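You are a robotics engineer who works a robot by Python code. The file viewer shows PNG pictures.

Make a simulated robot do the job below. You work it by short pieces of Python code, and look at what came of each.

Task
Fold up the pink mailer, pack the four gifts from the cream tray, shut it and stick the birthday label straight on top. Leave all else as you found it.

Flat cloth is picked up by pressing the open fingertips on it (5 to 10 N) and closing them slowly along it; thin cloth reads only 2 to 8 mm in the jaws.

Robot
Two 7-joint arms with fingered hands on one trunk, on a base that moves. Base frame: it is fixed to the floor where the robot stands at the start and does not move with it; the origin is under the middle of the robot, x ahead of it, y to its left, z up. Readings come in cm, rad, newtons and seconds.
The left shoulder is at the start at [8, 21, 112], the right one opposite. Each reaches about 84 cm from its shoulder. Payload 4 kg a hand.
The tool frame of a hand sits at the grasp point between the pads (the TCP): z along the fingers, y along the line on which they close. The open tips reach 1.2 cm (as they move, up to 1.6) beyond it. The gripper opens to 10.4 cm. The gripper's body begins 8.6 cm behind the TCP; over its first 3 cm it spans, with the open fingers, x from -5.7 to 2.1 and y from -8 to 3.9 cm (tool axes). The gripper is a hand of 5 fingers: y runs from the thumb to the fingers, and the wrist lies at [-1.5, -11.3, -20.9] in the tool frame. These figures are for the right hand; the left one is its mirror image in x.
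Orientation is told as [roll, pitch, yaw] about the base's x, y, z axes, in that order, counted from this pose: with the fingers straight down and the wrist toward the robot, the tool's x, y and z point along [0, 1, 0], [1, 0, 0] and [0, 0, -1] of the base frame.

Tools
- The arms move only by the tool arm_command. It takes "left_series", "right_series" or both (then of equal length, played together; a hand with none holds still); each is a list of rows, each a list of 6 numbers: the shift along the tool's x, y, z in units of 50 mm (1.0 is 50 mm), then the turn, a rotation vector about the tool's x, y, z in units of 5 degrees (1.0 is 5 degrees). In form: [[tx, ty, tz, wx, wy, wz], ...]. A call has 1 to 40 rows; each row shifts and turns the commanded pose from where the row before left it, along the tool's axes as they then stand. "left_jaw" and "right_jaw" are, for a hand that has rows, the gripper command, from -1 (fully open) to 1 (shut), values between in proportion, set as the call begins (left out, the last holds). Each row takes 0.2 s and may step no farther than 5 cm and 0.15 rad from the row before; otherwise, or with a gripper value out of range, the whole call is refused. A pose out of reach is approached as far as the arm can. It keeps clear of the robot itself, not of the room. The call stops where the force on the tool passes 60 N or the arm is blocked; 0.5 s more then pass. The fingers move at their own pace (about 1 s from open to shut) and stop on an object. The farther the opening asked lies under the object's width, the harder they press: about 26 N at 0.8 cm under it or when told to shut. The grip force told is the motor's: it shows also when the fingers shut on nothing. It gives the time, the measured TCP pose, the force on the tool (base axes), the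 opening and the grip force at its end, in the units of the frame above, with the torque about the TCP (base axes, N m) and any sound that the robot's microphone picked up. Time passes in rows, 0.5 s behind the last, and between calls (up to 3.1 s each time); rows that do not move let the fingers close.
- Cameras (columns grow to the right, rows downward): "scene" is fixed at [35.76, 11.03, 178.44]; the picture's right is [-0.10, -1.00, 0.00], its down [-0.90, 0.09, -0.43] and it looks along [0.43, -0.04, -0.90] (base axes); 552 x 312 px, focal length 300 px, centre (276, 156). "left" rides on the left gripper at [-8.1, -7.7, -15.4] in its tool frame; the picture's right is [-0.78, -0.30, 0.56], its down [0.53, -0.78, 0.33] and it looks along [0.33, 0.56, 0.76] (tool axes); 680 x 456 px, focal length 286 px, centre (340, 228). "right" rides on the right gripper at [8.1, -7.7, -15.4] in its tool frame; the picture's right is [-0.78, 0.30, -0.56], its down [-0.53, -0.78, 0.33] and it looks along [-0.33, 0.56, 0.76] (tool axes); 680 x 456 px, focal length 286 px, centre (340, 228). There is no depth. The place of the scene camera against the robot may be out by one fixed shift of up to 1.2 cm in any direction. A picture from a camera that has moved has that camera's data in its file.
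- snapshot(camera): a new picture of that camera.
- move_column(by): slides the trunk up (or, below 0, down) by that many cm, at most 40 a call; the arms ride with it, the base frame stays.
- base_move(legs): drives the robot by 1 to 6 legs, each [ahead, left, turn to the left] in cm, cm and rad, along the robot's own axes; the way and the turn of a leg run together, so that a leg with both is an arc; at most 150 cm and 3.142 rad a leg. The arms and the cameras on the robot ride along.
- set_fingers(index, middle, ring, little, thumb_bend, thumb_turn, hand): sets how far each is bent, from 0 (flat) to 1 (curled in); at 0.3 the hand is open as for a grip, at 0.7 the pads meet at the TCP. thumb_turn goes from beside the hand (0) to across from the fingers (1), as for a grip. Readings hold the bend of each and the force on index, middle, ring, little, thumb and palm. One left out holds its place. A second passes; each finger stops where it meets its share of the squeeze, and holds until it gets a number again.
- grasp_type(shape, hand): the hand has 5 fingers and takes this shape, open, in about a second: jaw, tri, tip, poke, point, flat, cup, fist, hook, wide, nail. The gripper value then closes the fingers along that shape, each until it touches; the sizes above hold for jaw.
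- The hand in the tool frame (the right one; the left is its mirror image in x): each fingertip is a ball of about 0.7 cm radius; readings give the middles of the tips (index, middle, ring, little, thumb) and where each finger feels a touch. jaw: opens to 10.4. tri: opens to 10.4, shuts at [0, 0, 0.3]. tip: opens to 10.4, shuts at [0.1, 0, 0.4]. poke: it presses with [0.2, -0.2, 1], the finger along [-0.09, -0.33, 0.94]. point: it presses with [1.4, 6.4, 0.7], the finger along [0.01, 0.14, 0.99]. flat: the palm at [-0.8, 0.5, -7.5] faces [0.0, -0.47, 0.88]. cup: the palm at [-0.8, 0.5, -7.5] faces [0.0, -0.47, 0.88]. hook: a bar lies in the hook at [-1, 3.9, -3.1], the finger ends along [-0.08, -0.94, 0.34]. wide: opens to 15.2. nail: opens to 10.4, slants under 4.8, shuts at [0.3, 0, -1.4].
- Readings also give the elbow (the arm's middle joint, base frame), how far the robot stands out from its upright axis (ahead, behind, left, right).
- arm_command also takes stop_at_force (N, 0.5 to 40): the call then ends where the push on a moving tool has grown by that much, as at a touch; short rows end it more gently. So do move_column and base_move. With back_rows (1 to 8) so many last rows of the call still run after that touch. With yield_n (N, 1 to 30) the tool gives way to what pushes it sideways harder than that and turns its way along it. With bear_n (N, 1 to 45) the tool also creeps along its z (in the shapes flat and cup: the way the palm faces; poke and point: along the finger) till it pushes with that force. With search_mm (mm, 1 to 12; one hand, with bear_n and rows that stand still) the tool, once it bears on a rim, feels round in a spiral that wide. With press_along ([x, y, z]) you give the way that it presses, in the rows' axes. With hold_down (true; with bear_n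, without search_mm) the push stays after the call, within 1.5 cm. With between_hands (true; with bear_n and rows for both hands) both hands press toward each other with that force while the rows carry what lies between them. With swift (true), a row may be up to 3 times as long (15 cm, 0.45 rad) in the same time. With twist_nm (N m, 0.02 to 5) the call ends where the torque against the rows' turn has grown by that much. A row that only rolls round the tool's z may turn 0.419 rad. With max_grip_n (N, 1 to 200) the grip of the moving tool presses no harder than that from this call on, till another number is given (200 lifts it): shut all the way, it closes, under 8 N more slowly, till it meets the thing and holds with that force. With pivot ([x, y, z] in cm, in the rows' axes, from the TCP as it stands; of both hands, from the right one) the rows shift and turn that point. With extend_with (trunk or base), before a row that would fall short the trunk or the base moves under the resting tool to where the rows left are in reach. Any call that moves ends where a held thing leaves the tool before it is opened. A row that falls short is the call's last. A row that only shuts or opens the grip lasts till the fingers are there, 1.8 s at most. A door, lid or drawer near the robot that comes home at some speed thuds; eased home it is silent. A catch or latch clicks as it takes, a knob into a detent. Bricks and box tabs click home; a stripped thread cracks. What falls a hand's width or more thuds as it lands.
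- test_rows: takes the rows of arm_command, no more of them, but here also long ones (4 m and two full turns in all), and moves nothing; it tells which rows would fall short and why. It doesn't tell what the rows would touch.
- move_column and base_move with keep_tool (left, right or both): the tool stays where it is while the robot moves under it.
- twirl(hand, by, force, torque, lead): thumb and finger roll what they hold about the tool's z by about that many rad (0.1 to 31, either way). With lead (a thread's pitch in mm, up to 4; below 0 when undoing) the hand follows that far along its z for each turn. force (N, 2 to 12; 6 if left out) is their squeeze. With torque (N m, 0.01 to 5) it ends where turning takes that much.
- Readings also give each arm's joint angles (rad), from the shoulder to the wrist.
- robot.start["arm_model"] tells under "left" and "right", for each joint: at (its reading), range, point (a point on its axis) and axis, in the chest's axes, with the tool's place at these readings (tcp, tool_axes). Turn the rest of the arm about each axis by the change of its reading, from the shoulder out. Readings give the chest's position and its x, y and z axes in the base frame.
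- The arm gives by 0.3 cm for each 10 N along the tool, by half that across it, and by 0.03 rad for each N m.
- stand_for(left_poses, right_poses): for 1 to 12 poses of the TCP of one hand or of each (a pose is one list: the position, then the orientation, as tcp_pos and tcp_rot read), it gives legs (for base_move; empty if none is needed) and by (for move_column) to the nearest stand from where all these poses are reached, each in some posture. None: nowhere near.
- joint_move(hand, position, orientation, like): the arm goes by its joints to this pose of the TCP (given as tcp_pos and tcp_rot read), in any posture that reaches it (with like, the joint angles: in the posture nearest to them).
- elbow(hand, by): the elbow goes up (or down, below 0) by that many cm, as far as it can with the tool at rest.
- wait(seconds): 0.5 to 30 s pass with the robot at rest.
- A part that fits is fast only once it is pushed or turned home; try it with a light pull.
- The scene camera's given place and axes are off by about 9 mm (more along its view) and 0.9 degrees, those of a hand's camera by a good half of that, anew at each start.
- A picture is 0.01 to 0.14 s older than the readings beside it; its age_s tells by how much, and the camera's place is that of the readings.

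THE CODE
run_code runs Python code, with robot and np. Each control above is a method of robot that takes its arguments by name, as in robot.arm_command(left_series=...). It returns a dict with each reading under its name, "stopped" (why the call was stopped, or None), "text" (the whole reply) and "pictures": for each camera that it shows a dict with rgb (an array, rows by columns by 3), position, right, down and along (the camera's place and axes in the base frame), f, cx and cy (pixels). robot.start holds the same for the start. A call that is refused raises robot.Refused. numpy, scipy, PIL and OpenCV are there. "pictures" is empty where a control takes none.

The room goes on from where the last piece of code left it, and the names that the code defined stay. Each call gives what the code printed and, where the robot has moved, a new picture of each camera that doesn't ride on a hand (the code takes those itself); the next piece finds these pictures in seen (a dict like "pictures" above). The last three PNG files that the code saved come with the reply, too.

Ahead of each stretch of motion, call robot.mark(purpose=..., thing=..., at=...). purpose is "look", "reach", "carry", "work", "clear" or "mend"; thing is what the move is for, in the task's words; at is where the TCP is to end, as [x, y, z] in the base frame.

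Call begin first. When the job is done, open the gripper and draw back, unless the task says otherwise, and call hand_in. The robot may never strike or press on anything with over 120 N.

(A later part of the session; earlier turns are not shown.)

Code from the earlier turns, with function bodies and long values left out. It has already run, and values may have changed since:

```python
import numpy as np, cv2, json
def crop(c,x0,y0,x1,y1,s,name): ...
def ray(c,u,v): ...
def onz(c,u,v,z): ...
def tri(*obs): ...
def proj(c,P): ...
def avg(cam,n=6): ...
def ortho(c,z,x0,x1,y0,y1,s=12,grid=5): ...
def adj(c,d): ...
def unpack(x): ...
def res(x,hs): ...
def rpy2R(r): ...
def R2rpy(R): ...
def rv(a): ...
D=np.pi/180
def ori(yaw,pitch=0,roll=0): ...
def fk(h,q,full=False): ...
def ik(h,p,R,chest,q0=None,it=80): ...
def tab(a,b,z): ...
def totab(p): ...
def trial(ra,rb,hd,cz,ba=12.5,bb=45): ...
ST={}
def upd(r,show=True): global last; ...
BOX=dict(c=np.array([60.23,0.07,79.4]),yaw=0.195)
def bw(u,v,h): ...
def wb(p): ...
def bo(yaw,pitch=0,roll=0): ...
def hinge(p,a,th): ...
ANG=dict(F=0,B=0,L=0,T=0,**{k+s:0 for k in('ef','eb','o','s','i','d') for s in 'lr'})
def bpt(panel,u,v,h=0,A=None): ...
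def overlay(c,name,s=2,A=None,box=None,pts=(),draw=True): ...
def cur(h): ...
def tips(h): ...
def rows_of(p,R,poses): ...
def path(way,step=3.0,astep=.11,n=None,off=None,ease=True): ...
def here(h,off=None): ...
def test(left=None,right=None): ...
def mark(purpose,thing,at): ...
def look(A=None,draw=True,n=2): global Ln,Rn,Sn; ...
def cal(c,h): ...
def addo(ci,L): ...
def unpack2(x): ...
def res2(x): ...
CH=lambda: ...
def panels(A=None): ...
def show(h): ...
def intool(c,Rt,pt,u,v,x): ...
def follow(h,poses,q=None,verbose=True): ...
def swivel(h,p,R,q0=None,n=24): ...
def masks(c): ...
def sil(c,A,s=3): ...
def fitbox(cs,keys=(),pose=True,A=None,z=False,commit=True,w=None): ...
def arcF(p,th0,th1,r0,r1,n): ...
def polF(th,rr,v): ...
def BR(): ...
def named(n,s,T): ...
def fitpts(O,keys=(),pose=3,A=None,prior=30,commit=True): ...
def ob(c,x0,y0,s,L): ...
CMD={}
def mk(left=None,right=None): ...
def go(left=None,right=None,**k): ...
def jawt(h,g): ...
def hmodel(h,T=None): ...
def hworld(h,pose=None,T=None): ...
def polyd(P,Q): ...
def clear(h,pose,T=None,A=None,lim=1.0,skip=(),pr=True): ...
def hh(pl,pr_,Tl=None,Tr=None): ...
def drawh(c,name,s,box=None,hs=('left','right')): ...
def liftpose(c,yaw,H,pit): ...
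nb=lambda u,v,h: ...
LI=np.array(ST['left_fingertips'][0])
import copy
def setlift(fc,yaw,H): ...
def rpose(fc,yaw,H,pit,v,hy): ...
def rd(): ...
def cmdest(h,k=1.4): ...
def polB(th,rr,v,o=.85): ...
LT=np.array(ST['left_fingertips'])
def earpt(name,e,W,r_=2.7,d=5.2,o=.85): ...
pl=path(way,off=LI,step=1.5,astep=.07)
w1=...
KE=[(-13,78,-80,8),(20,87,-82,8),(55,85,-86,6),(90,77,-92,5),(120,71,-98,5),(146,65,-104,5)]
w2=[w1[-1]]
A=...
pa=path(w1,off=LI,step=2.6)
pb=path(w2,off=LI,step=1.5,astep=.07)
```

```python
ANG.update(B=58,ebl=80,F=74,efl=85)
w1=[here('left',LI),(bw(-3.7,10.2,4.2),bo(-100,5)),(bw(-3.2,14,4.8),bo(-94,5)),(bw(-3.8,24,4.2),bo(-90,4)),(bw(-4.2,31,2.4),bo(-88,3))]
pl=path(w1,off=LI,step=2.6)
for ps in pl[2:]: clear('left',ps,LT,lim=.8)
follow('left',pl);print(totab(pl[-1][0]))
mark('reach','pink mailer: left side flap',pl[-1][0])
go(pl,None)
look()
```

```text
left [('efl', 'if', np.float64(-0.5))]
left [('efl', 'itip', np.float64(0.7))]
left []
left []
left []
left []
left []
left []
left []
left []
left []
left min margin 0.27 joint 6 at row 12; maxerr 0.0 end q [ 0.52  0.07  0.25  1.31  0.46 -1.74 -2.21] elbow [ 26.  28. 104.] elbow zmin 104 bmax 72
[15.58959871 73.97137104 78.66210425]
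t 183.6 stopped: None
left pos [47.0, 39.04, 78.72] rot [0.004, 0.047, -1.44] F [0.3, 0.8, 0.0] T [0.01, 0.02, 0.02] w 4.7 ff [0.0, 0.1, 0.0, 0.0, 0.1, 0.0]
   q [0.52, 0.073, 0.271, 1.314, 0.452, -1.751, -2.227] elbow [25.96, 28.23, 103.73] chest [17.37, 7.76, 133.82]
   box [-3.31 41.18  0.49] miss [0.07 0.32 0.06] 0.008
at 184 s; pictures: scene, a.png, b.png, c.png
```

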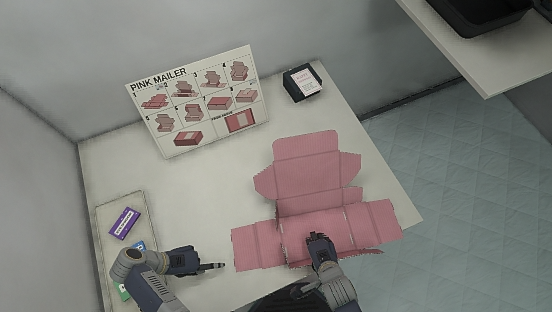

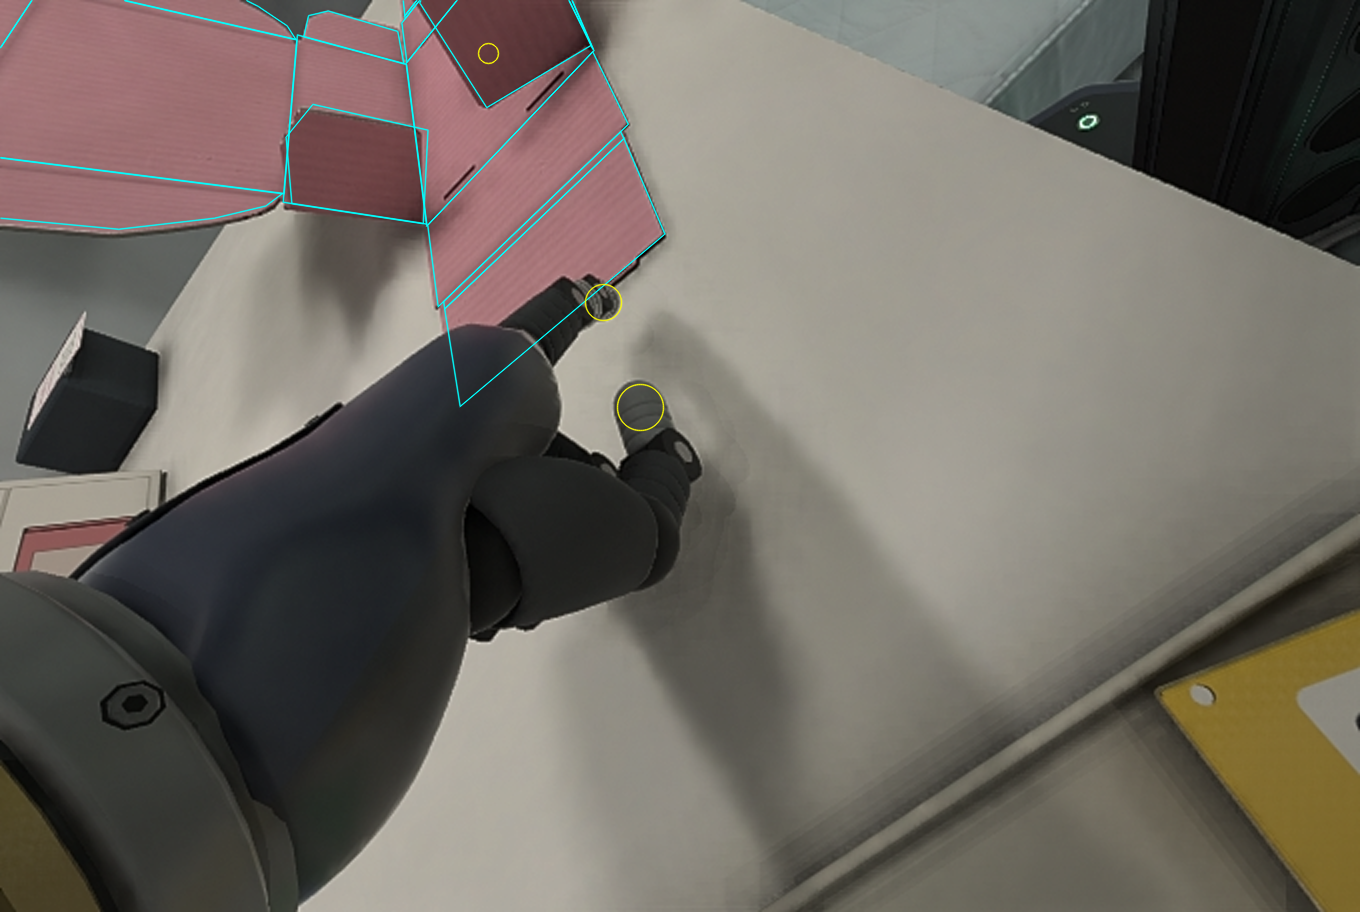

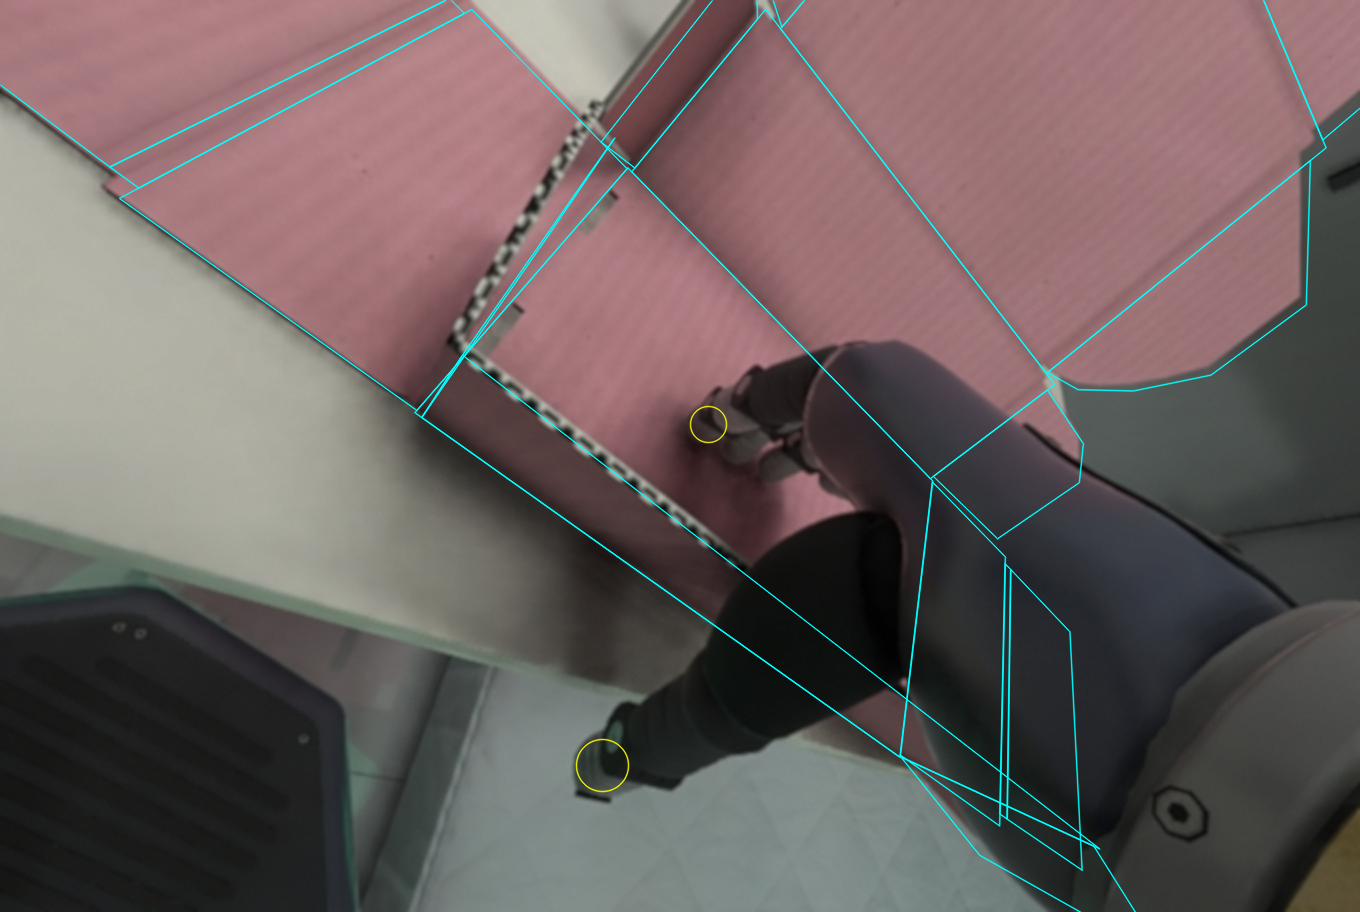

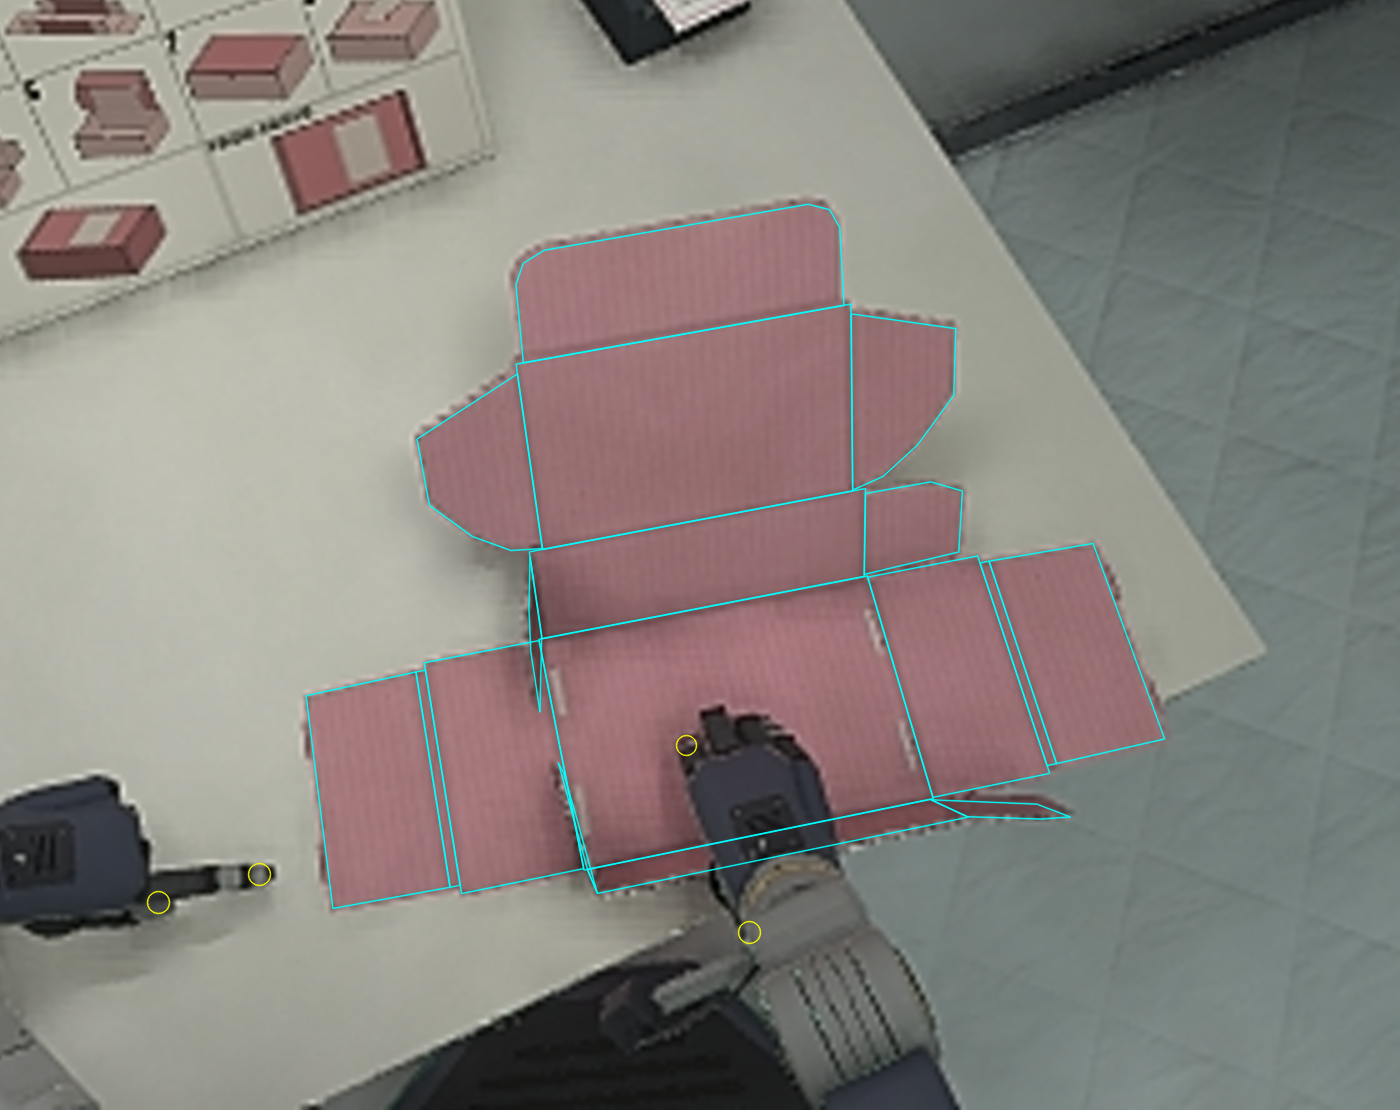

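```python
ANG.update(F=73.5,efl=83,ebl=77,B=57)
CMD['right']=cmdest('right')
e=(bw(-8.75,1.2,5.0),bo(10,-14))
pr=path([CMD['right'],e],n=5)
follow('right',pr)
mark('reach','pink mailer: front wall',e[0])
go(None,pr)
pr=path([cur('right'),e],n=1,ease=False)+[e]*2
go(None,pr,right_jaw=1,max_grip_n=200)
print(ST['right_fingertips'])
look()
```

```text
right min margin 0.43 joint 2 at row 4; maxerr 0.0 end q [-0.04 -0.72 -0.22  1.8  -0.2  -0.21  0.05] elbow [  4. -15. 113.] elbow zmin 110 bmax 40
t 185.8 stopped: None
right pos [44.87, -1.47, 82.7] rot [0.006, -0.24, 0.267] F [0.4, 0.4, -0.1] T [0.02, 0.0, 0.0] w 9.61 ff [0.1, 0.0, 0.1, 0.0, 0.0, 0.1]
   q [-0.035, -0.747, -0.229, 1.794, -0.253, -0.18, 0.093] elbow [3.67, -14.55, 113.09] chest [17.6, 7.6, 133.78]
   box [-9.48  1.09  4.47] miss [-0.71 -0.18 -0.53] 0.009
t 186.9 stopped: None
right pos [45.67, -1.23, 83.25] rot [0.003, -0.247, 0.276] F [-0.2, 0.4, -0.4] T [0.02, 0.01, 0.03] w 6.57 ff [0.1, 0.0, 0.0, 0.1, 0.0, 0.1]
   q [-0.051, -0.73, -0.229, 1.81, -0.248, -0.204, 0.091] elbow [3.87, -14.77, 112.76] chest [17.61, 7.62, 133.78]
   box [-8.66  1.25  5.02] miss [0.09 0.06 0.02] 0.005
[[0.62, 3.94, 0.4], [-1.1, 4.39, 0.28], [-2.77, 4.49, -0.04], [-4.09, 3.44, -1.12], [-0.03, -4.05, 0.29]]
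at 188 s; pictures: scene, a.png, b.png, c.png
```

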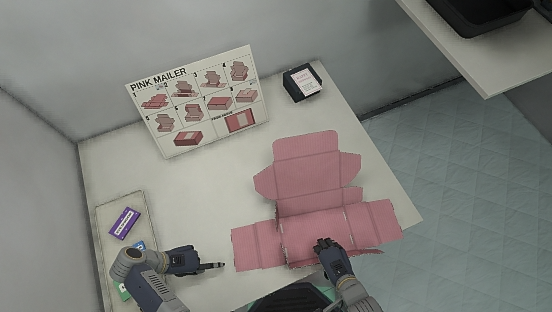

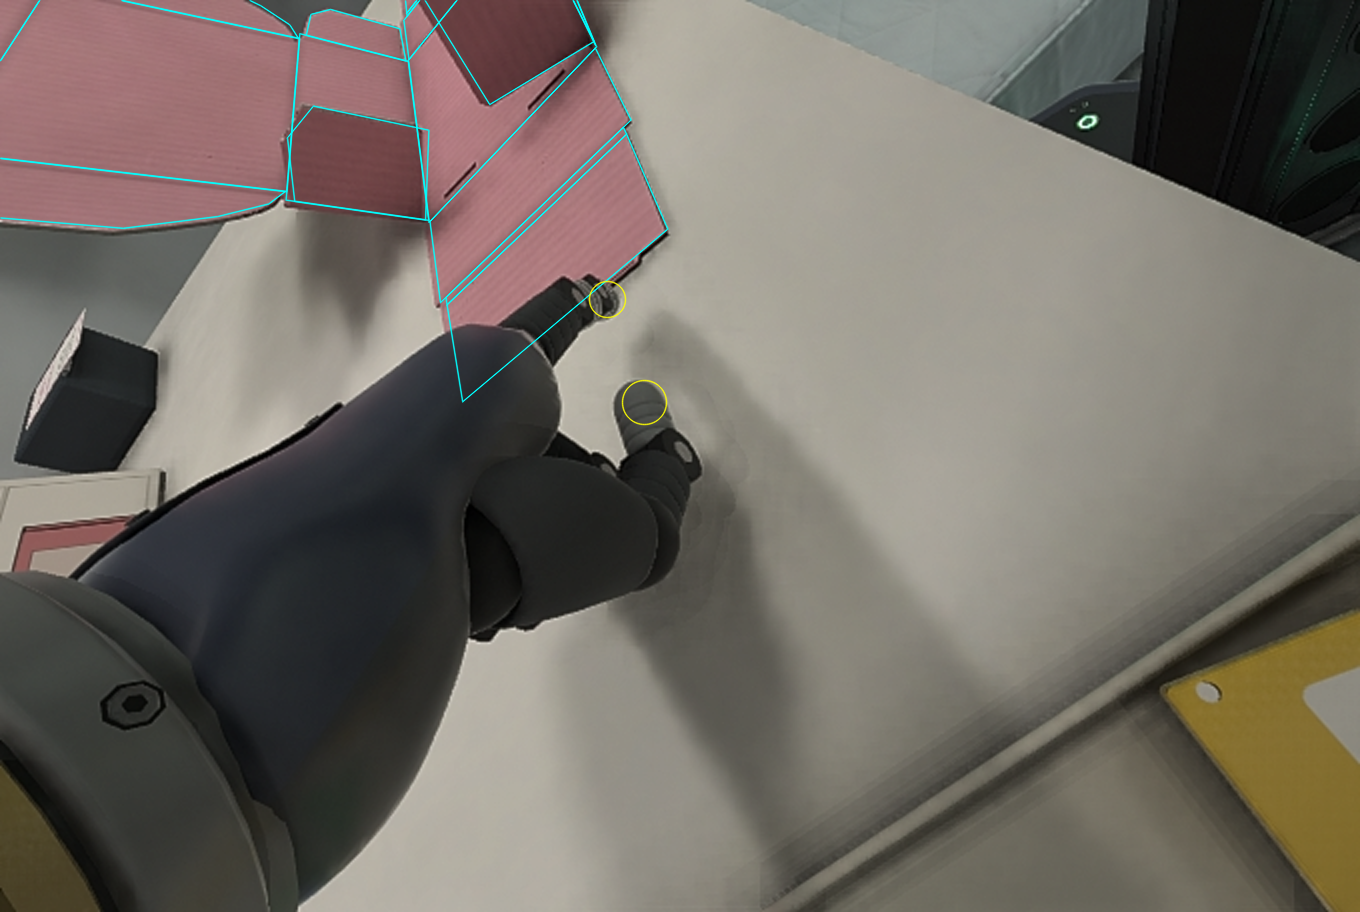

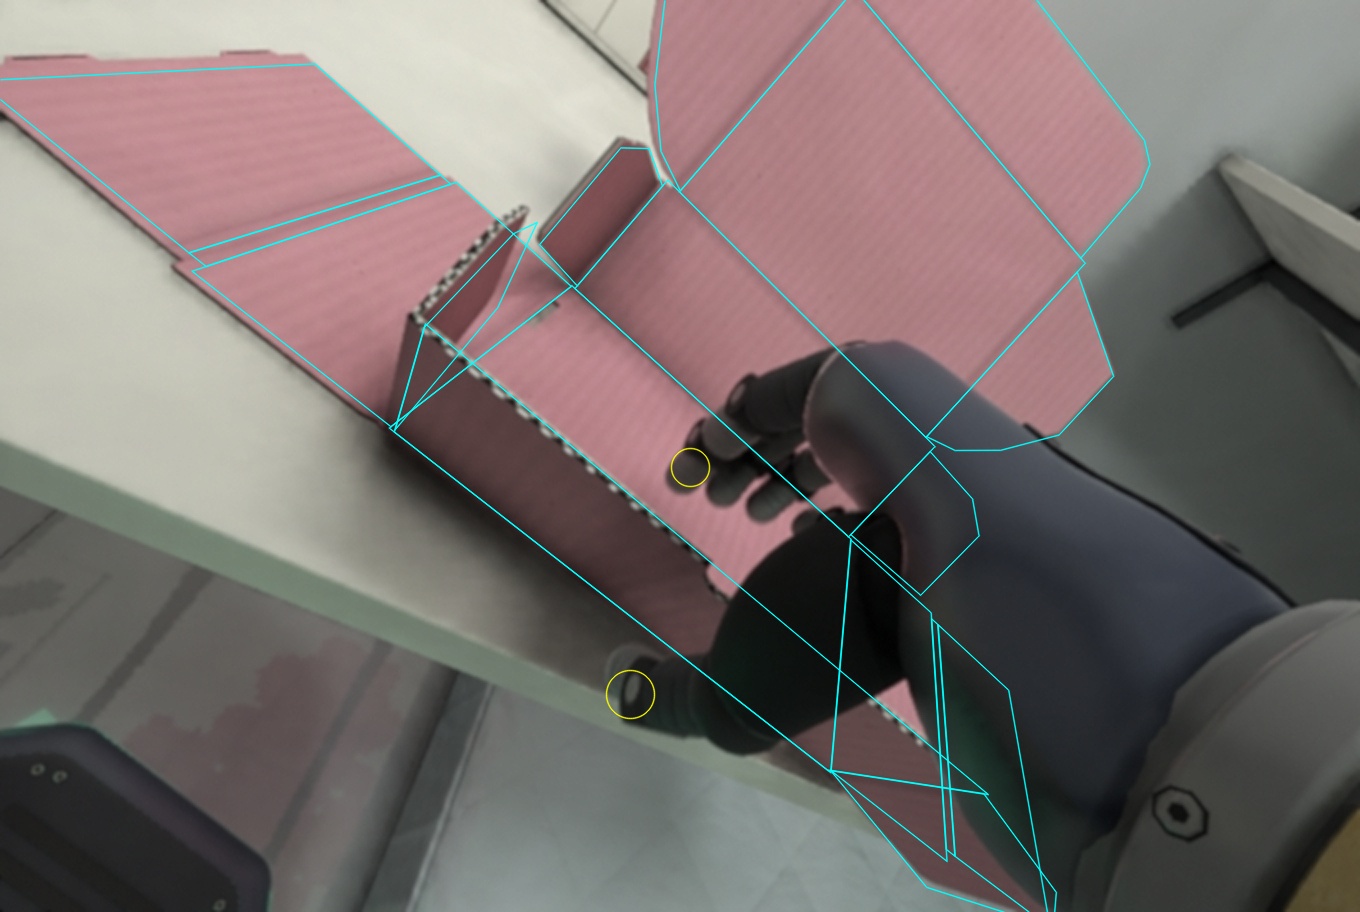

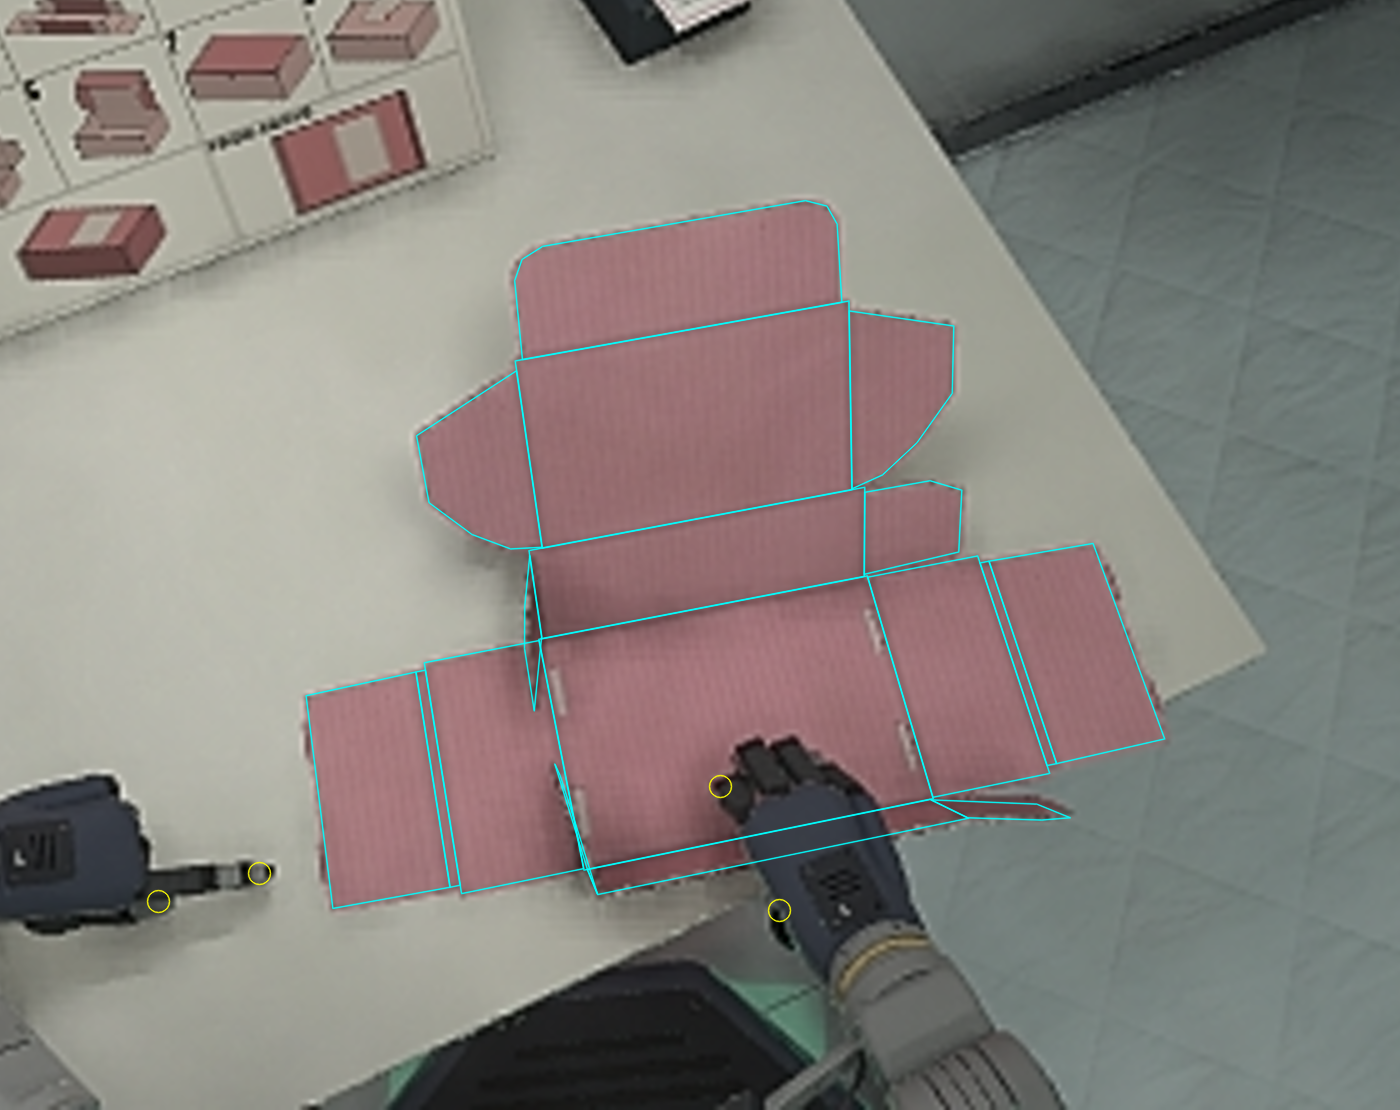

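```python
for k in range(3):
    upd(robot.arm_command(right_series=[[0]*6],right_jaw=1),False);print(ST['time_s'],ST['right_gripper_width'],ST['right_finger forces'])
    if ST['right_finger forces'][4]>5: break
assert ST['right_finger forces'][4]>5
p0,R0=cur('right');B0=copy.deepcopy(BOX)
sh=BR()@np.array([3.0,5.0,0])
up=BR()@np.array([1.6,0,5.0])
pr=path([(p0,R0),(p0+up*.8+sh*.1,bo(10,-7)),(p0+up+sh,bo(10,-4))],n=8)
tgt=bw(-1.6,26.4,1.15)+sh
pl=path([here('left',LI),(bw(-1.5,31.6,1.4),bo(-88,3)),(tgt,bo(-88,3))],off=LI,n=8)
clear('left',pl[-1],LT,lim=1);follow('left',pl);follow('right',pr)
mark('carry','pink mailer: left side flap onto the finger',pr[-1][0])
go(pl,pr)
BOX['tilt']=np.array([19.3*D,0]);BOX['c']=(B0['c']+sh+rv([0,0,B0['yaw']])@np.array([7.55,0,0]))-BR()@np.array([7.55,0,0]);ANG.update(F=66,B=52)
look()
```

```text
190.1 0.24 [16.3, 2.6, 1.0, 0.1, 19.6, 0.0]
left [('table', 'itip', np.float64(0.6))]
left min margin 0.27 joint 6 at row 0; maxerr 0.0 end q [ 0.49  0.24  0.25  1.09  0.43 -1.67 -2.19] elbow [ 30.  31. 104.] elbow zmin 104 bmax 71
right min margin 0.43 joint 2 at row 0; maxerr 0.0 end q [ 0.08 -0.46 -0.57  1.92 -0.39 -0.83  0.23] elbow [ 11. -13. 108.] elbow zmin 108 bmax 36
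t 193.0 stopped: None
left pos [52.51, 39.45, 77.53] rot [-0.002, 0.058, -1.439] F [0.0, 0.8, 0.7] T [-0.03, 0.01, -0.02] w 4.68 ff [0.4, 0.0, 0.0, 0.0, 0.0, 0.1]
   q [0.483, 0.23, 0.241, 1.114, 0.431, -1.67, -2.176] elbow [30.13, 30.29, 104.37] chest [17.65, 7.56, 133.97]
   touch [[-0.95, 8.04, -5.17], None, None, None, None]
   box [ 2.21 41.04 -0.7 ] miss [ 0.05 -0.22  0.12] 0.007
right pos [49.63, 4.32, 88.33] rot [-0.004, -0.065, 0.273] F [-0.1, -0.6, 0.7] T [0.06, 0.04, -0.01] w 0.0 ff [16.0, 3.4, 2.6, 0.1, 22.1, 0.0]
   q [0.113, -0.473, -0.595, 1.925, -0.408, -0.826, 0.227] elbow [10.41, -12.49, 107.98] chest [17.65, 7.56, 133.97]
   touch [[0.61, 0.09, 0.49], [-0.86, -0.22, 0.13], [-2.65, -0.66, -0.06], None, [-0.03, -0.4, 0.23]]
   box [-4.16  6.38 10.1 ] miss [-0.13  0.13  0.09] 0.007
at 193 s; pictures: scene, a.png, b.png, c.png
```

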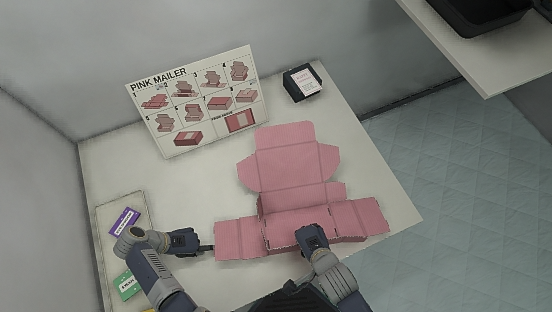

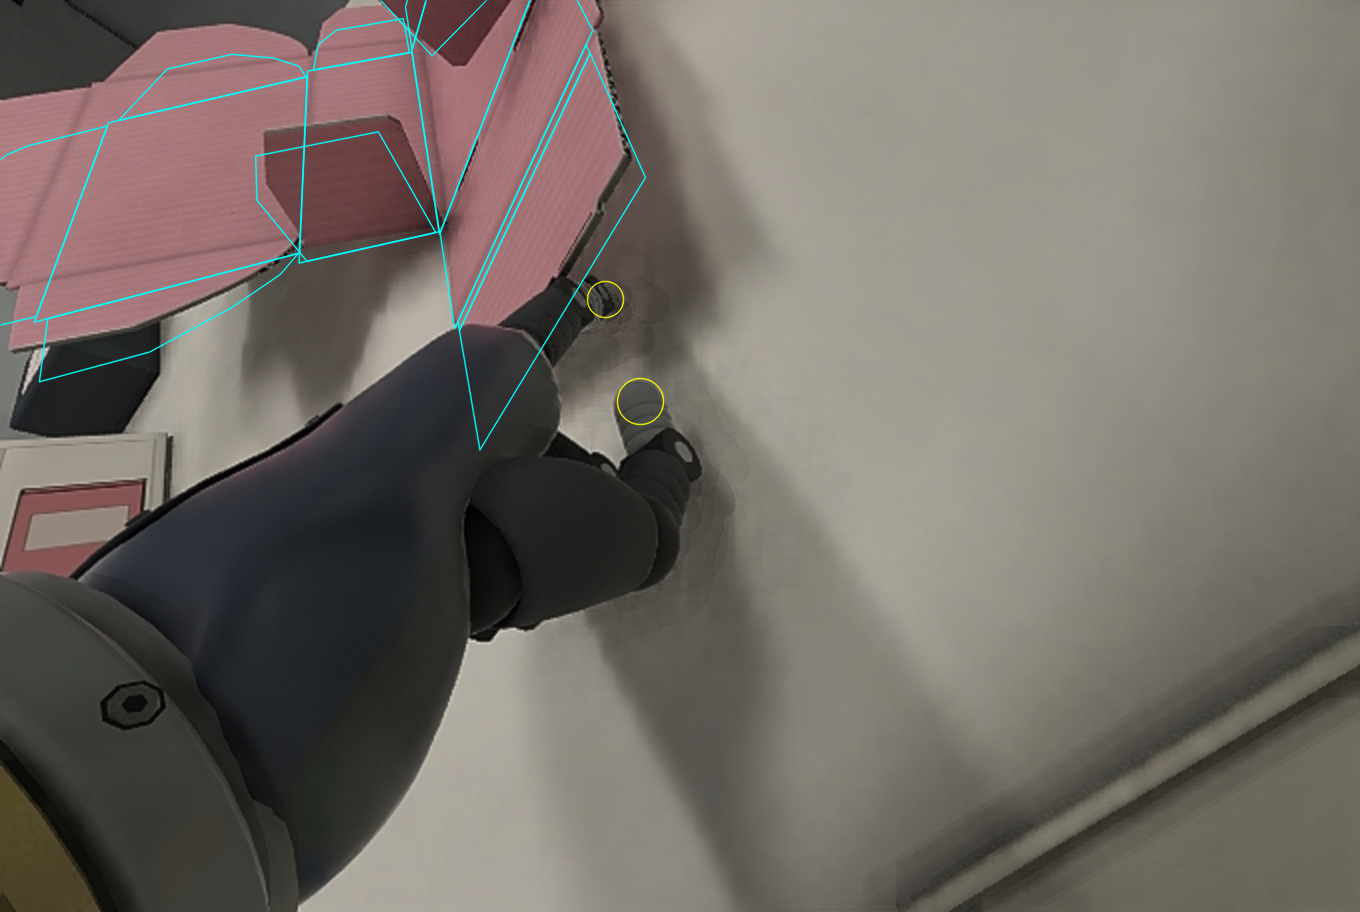

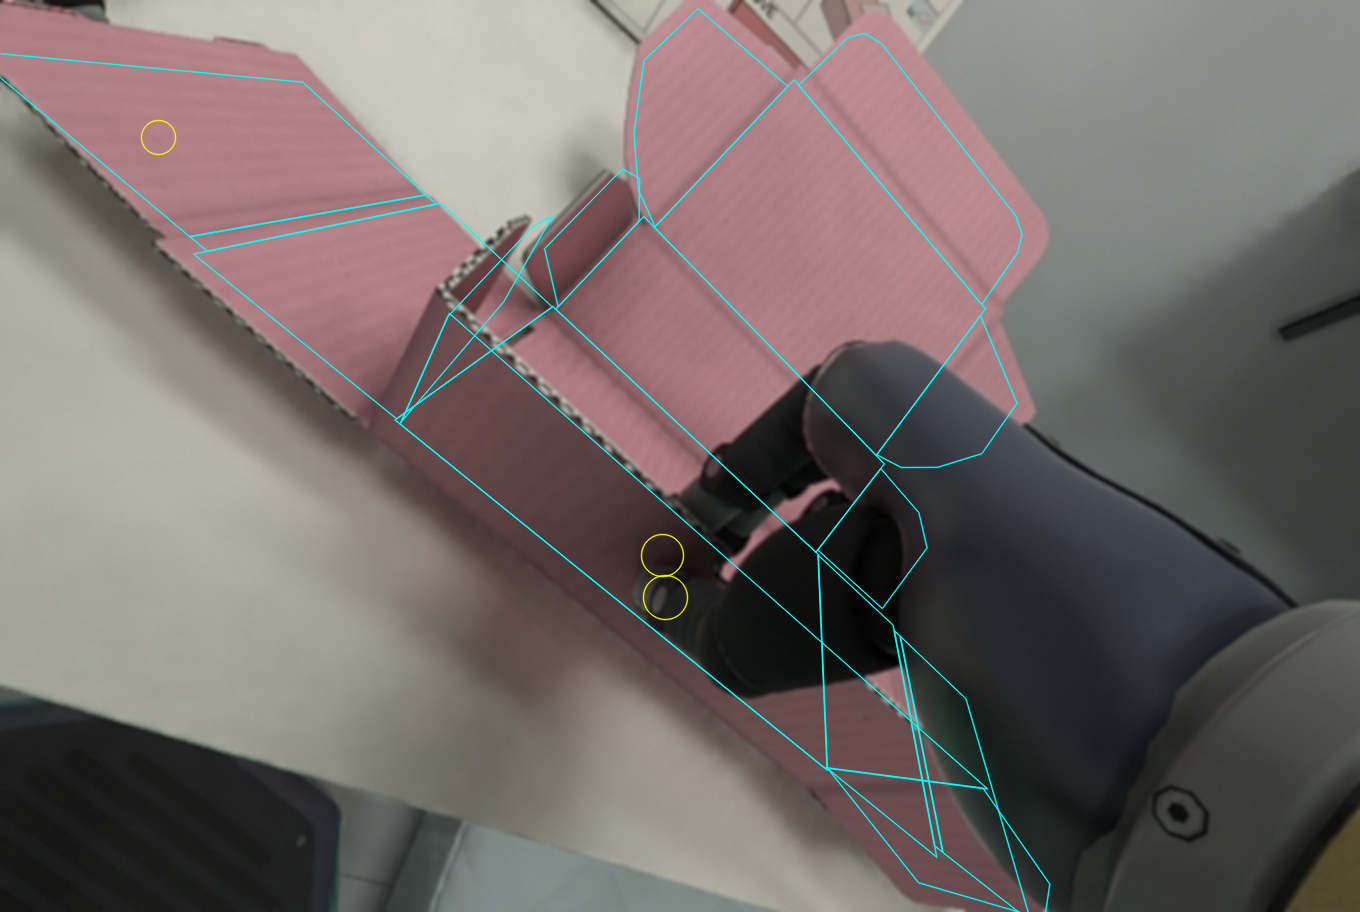

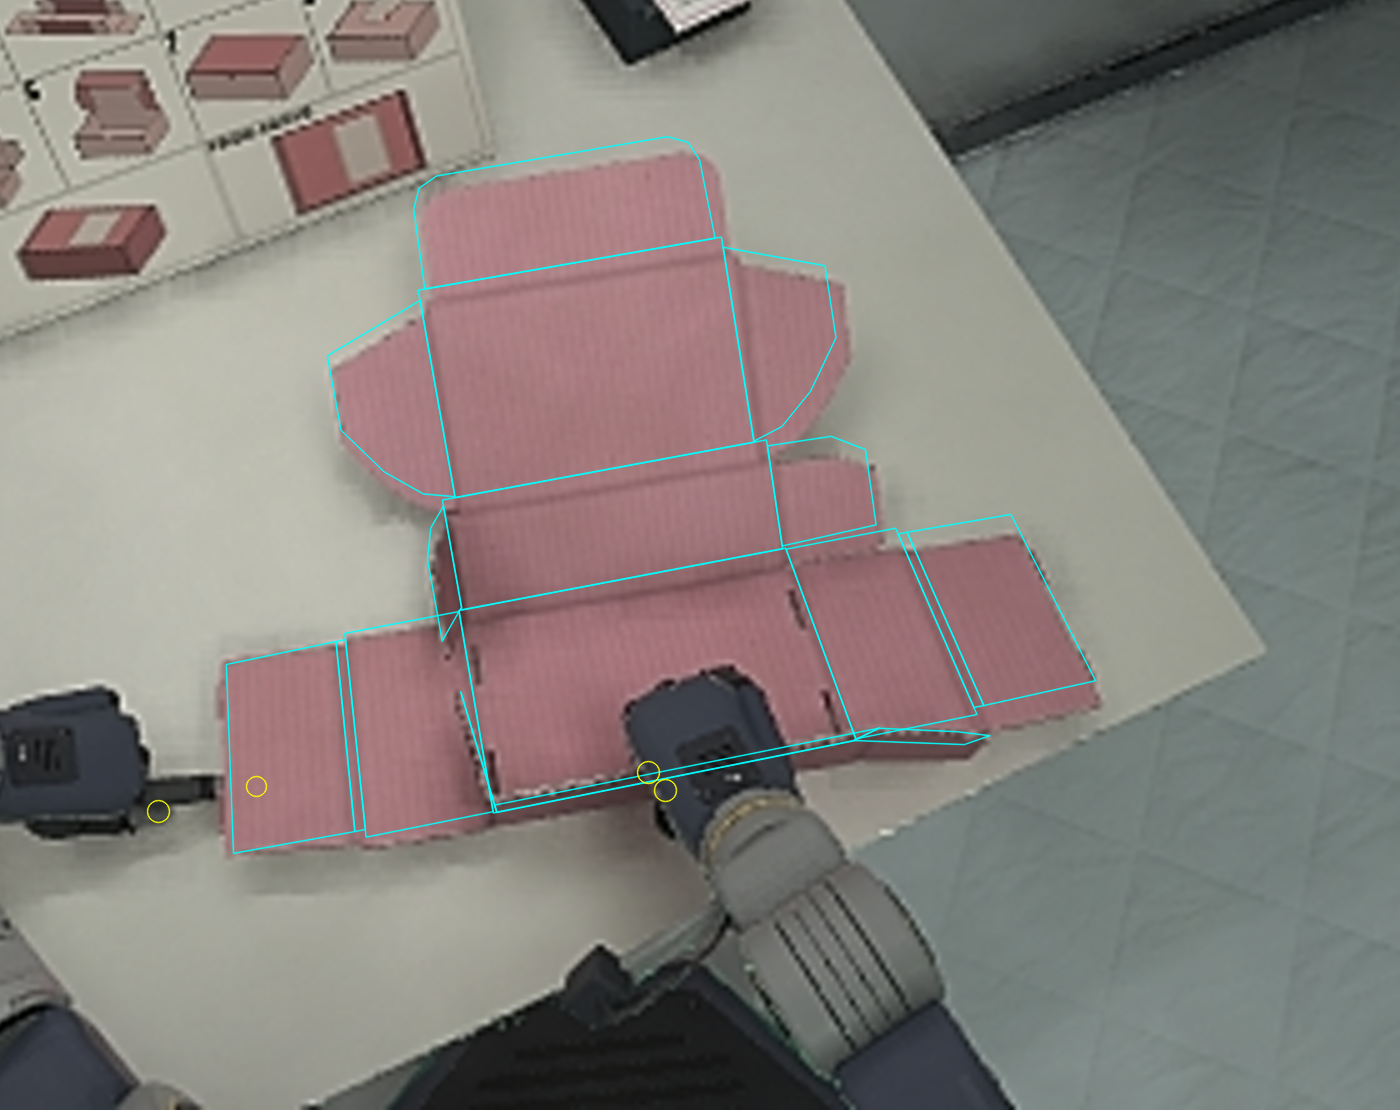

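```python
BOX.update(copy.deepcopy(B0));BOX['c']=B0['c']+sh
p0,R0=cur('right')
pe=p0+BR()@np.array([-.9,0,0]);pe[2]=83.25
pr=path([(p0,R0),(pe,bo(10,-10))],n=6)
pl=path([here('left',LI),(bw(-1.6,25.0,3.2),bo(-88,-12))],off=LI,n=6)
clear('left',pl[-1],LT,A=dict(ol=17),lim=1)
mark('work','pink mailer: left side wall',pl[-1][0])
go(pl,pr)
upd(robot.arm_command(right_series=[[0]*6]*3,bear_n=8,hold_down=True));show('right');show('left')
ANG.update(F=76,B=57,ol=15,sl=3,il=3)
look()
```

```text
left [('il', 'if', np.float64(-0.2))]
t 194.8 stopped: None
left pos [52.78, 37.52, 77.05] rot [-0.002, -0.213, -1.435] F [-0.4, 0.9, -0.7] T [0.05, 0.01, 0.01] w 4.97 ff [1.2, 0.1, 0.1, 0.0, 0.0, 0.1]
   q [0.562, 0.326, 0.298, 0.864, 0.545, -1.758, -2.313] elbow [32.39, 32.25, 104.78] chest [17.61, 7.58, 133.97]
   touch [[-0.74, 10.04, -3.48], None, None, None, None]
   box [-0.71 34.1  -1.18] miss [0.06 0.08 0.07] 0.004
right pos [48.82, 4.05, 83.37] rot [-0.002, -0.182, 0.277] F [-0.7, 0.6, 3.4] T [0.0, -0.02, -0.02] w 0.0 ff [16.7, 2.9, 2.9, 0.1, 22.3, 0.0]
   q [0.108, -0.572, -0.496, 1.756, -0.499, -0.436, 0.29] elbow [7.72, -12.39, 109.29] chest [17.61, 7.58, 133.97]
   touch [[0.69, 0.03, 0.39], [-1.05, -0.3, 0.18], [-2.59, -0.75, -0.14], None, [0.03, -0.52, 0.2]]
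   box [-7.99  1.19  5.14] miss [ 0.09 -0.18  0.12] 0.008
t 196.0 stopped: None
right pos [48.8, 4.16, 83.26] rot [-0.002, -0.183, 0.276] F [-2.1, 0.4, 7.2] T [0.03, 0.01, -0.02] w 0.0 ff [17.4, 2.6, 3.0, 0.0, 23.6, 0.0]
   q [0.11, -0.569, -0.496, 1.752, -0.499, -0.436, 0.291] elbow [7.9, -12.34, 109.37] chest [17.51, 7.81, 133.79]
   touch [[0.7, -0.03, 0.45], [-0.96, -0.37, 0.11], [-2.66, -0.67, -0.11], None, [0.02, -0.52, 0.16]]
left pos [52.78, 37.54, 77.08] rot [0.0, -0.213, -1.435] F [0.3, 0.7, -1.2] T [0.01, 0.06, 0.01] w 4.62 ff [0.8, 0.0, 0.0, 0.0, 0.0, 0.0]
   q [0.562, 0.328, 0.298, 0.864, 0.545, -1.758, -2.313] elbow [32.51, 32.12, 104.46] chest [17.51, 7.81, 133.79]
   touch [[-0.86, 8.31, -4.5], None, None, None, None]
at 197 s; pictures: scene, a.png, b.png, c.png
```

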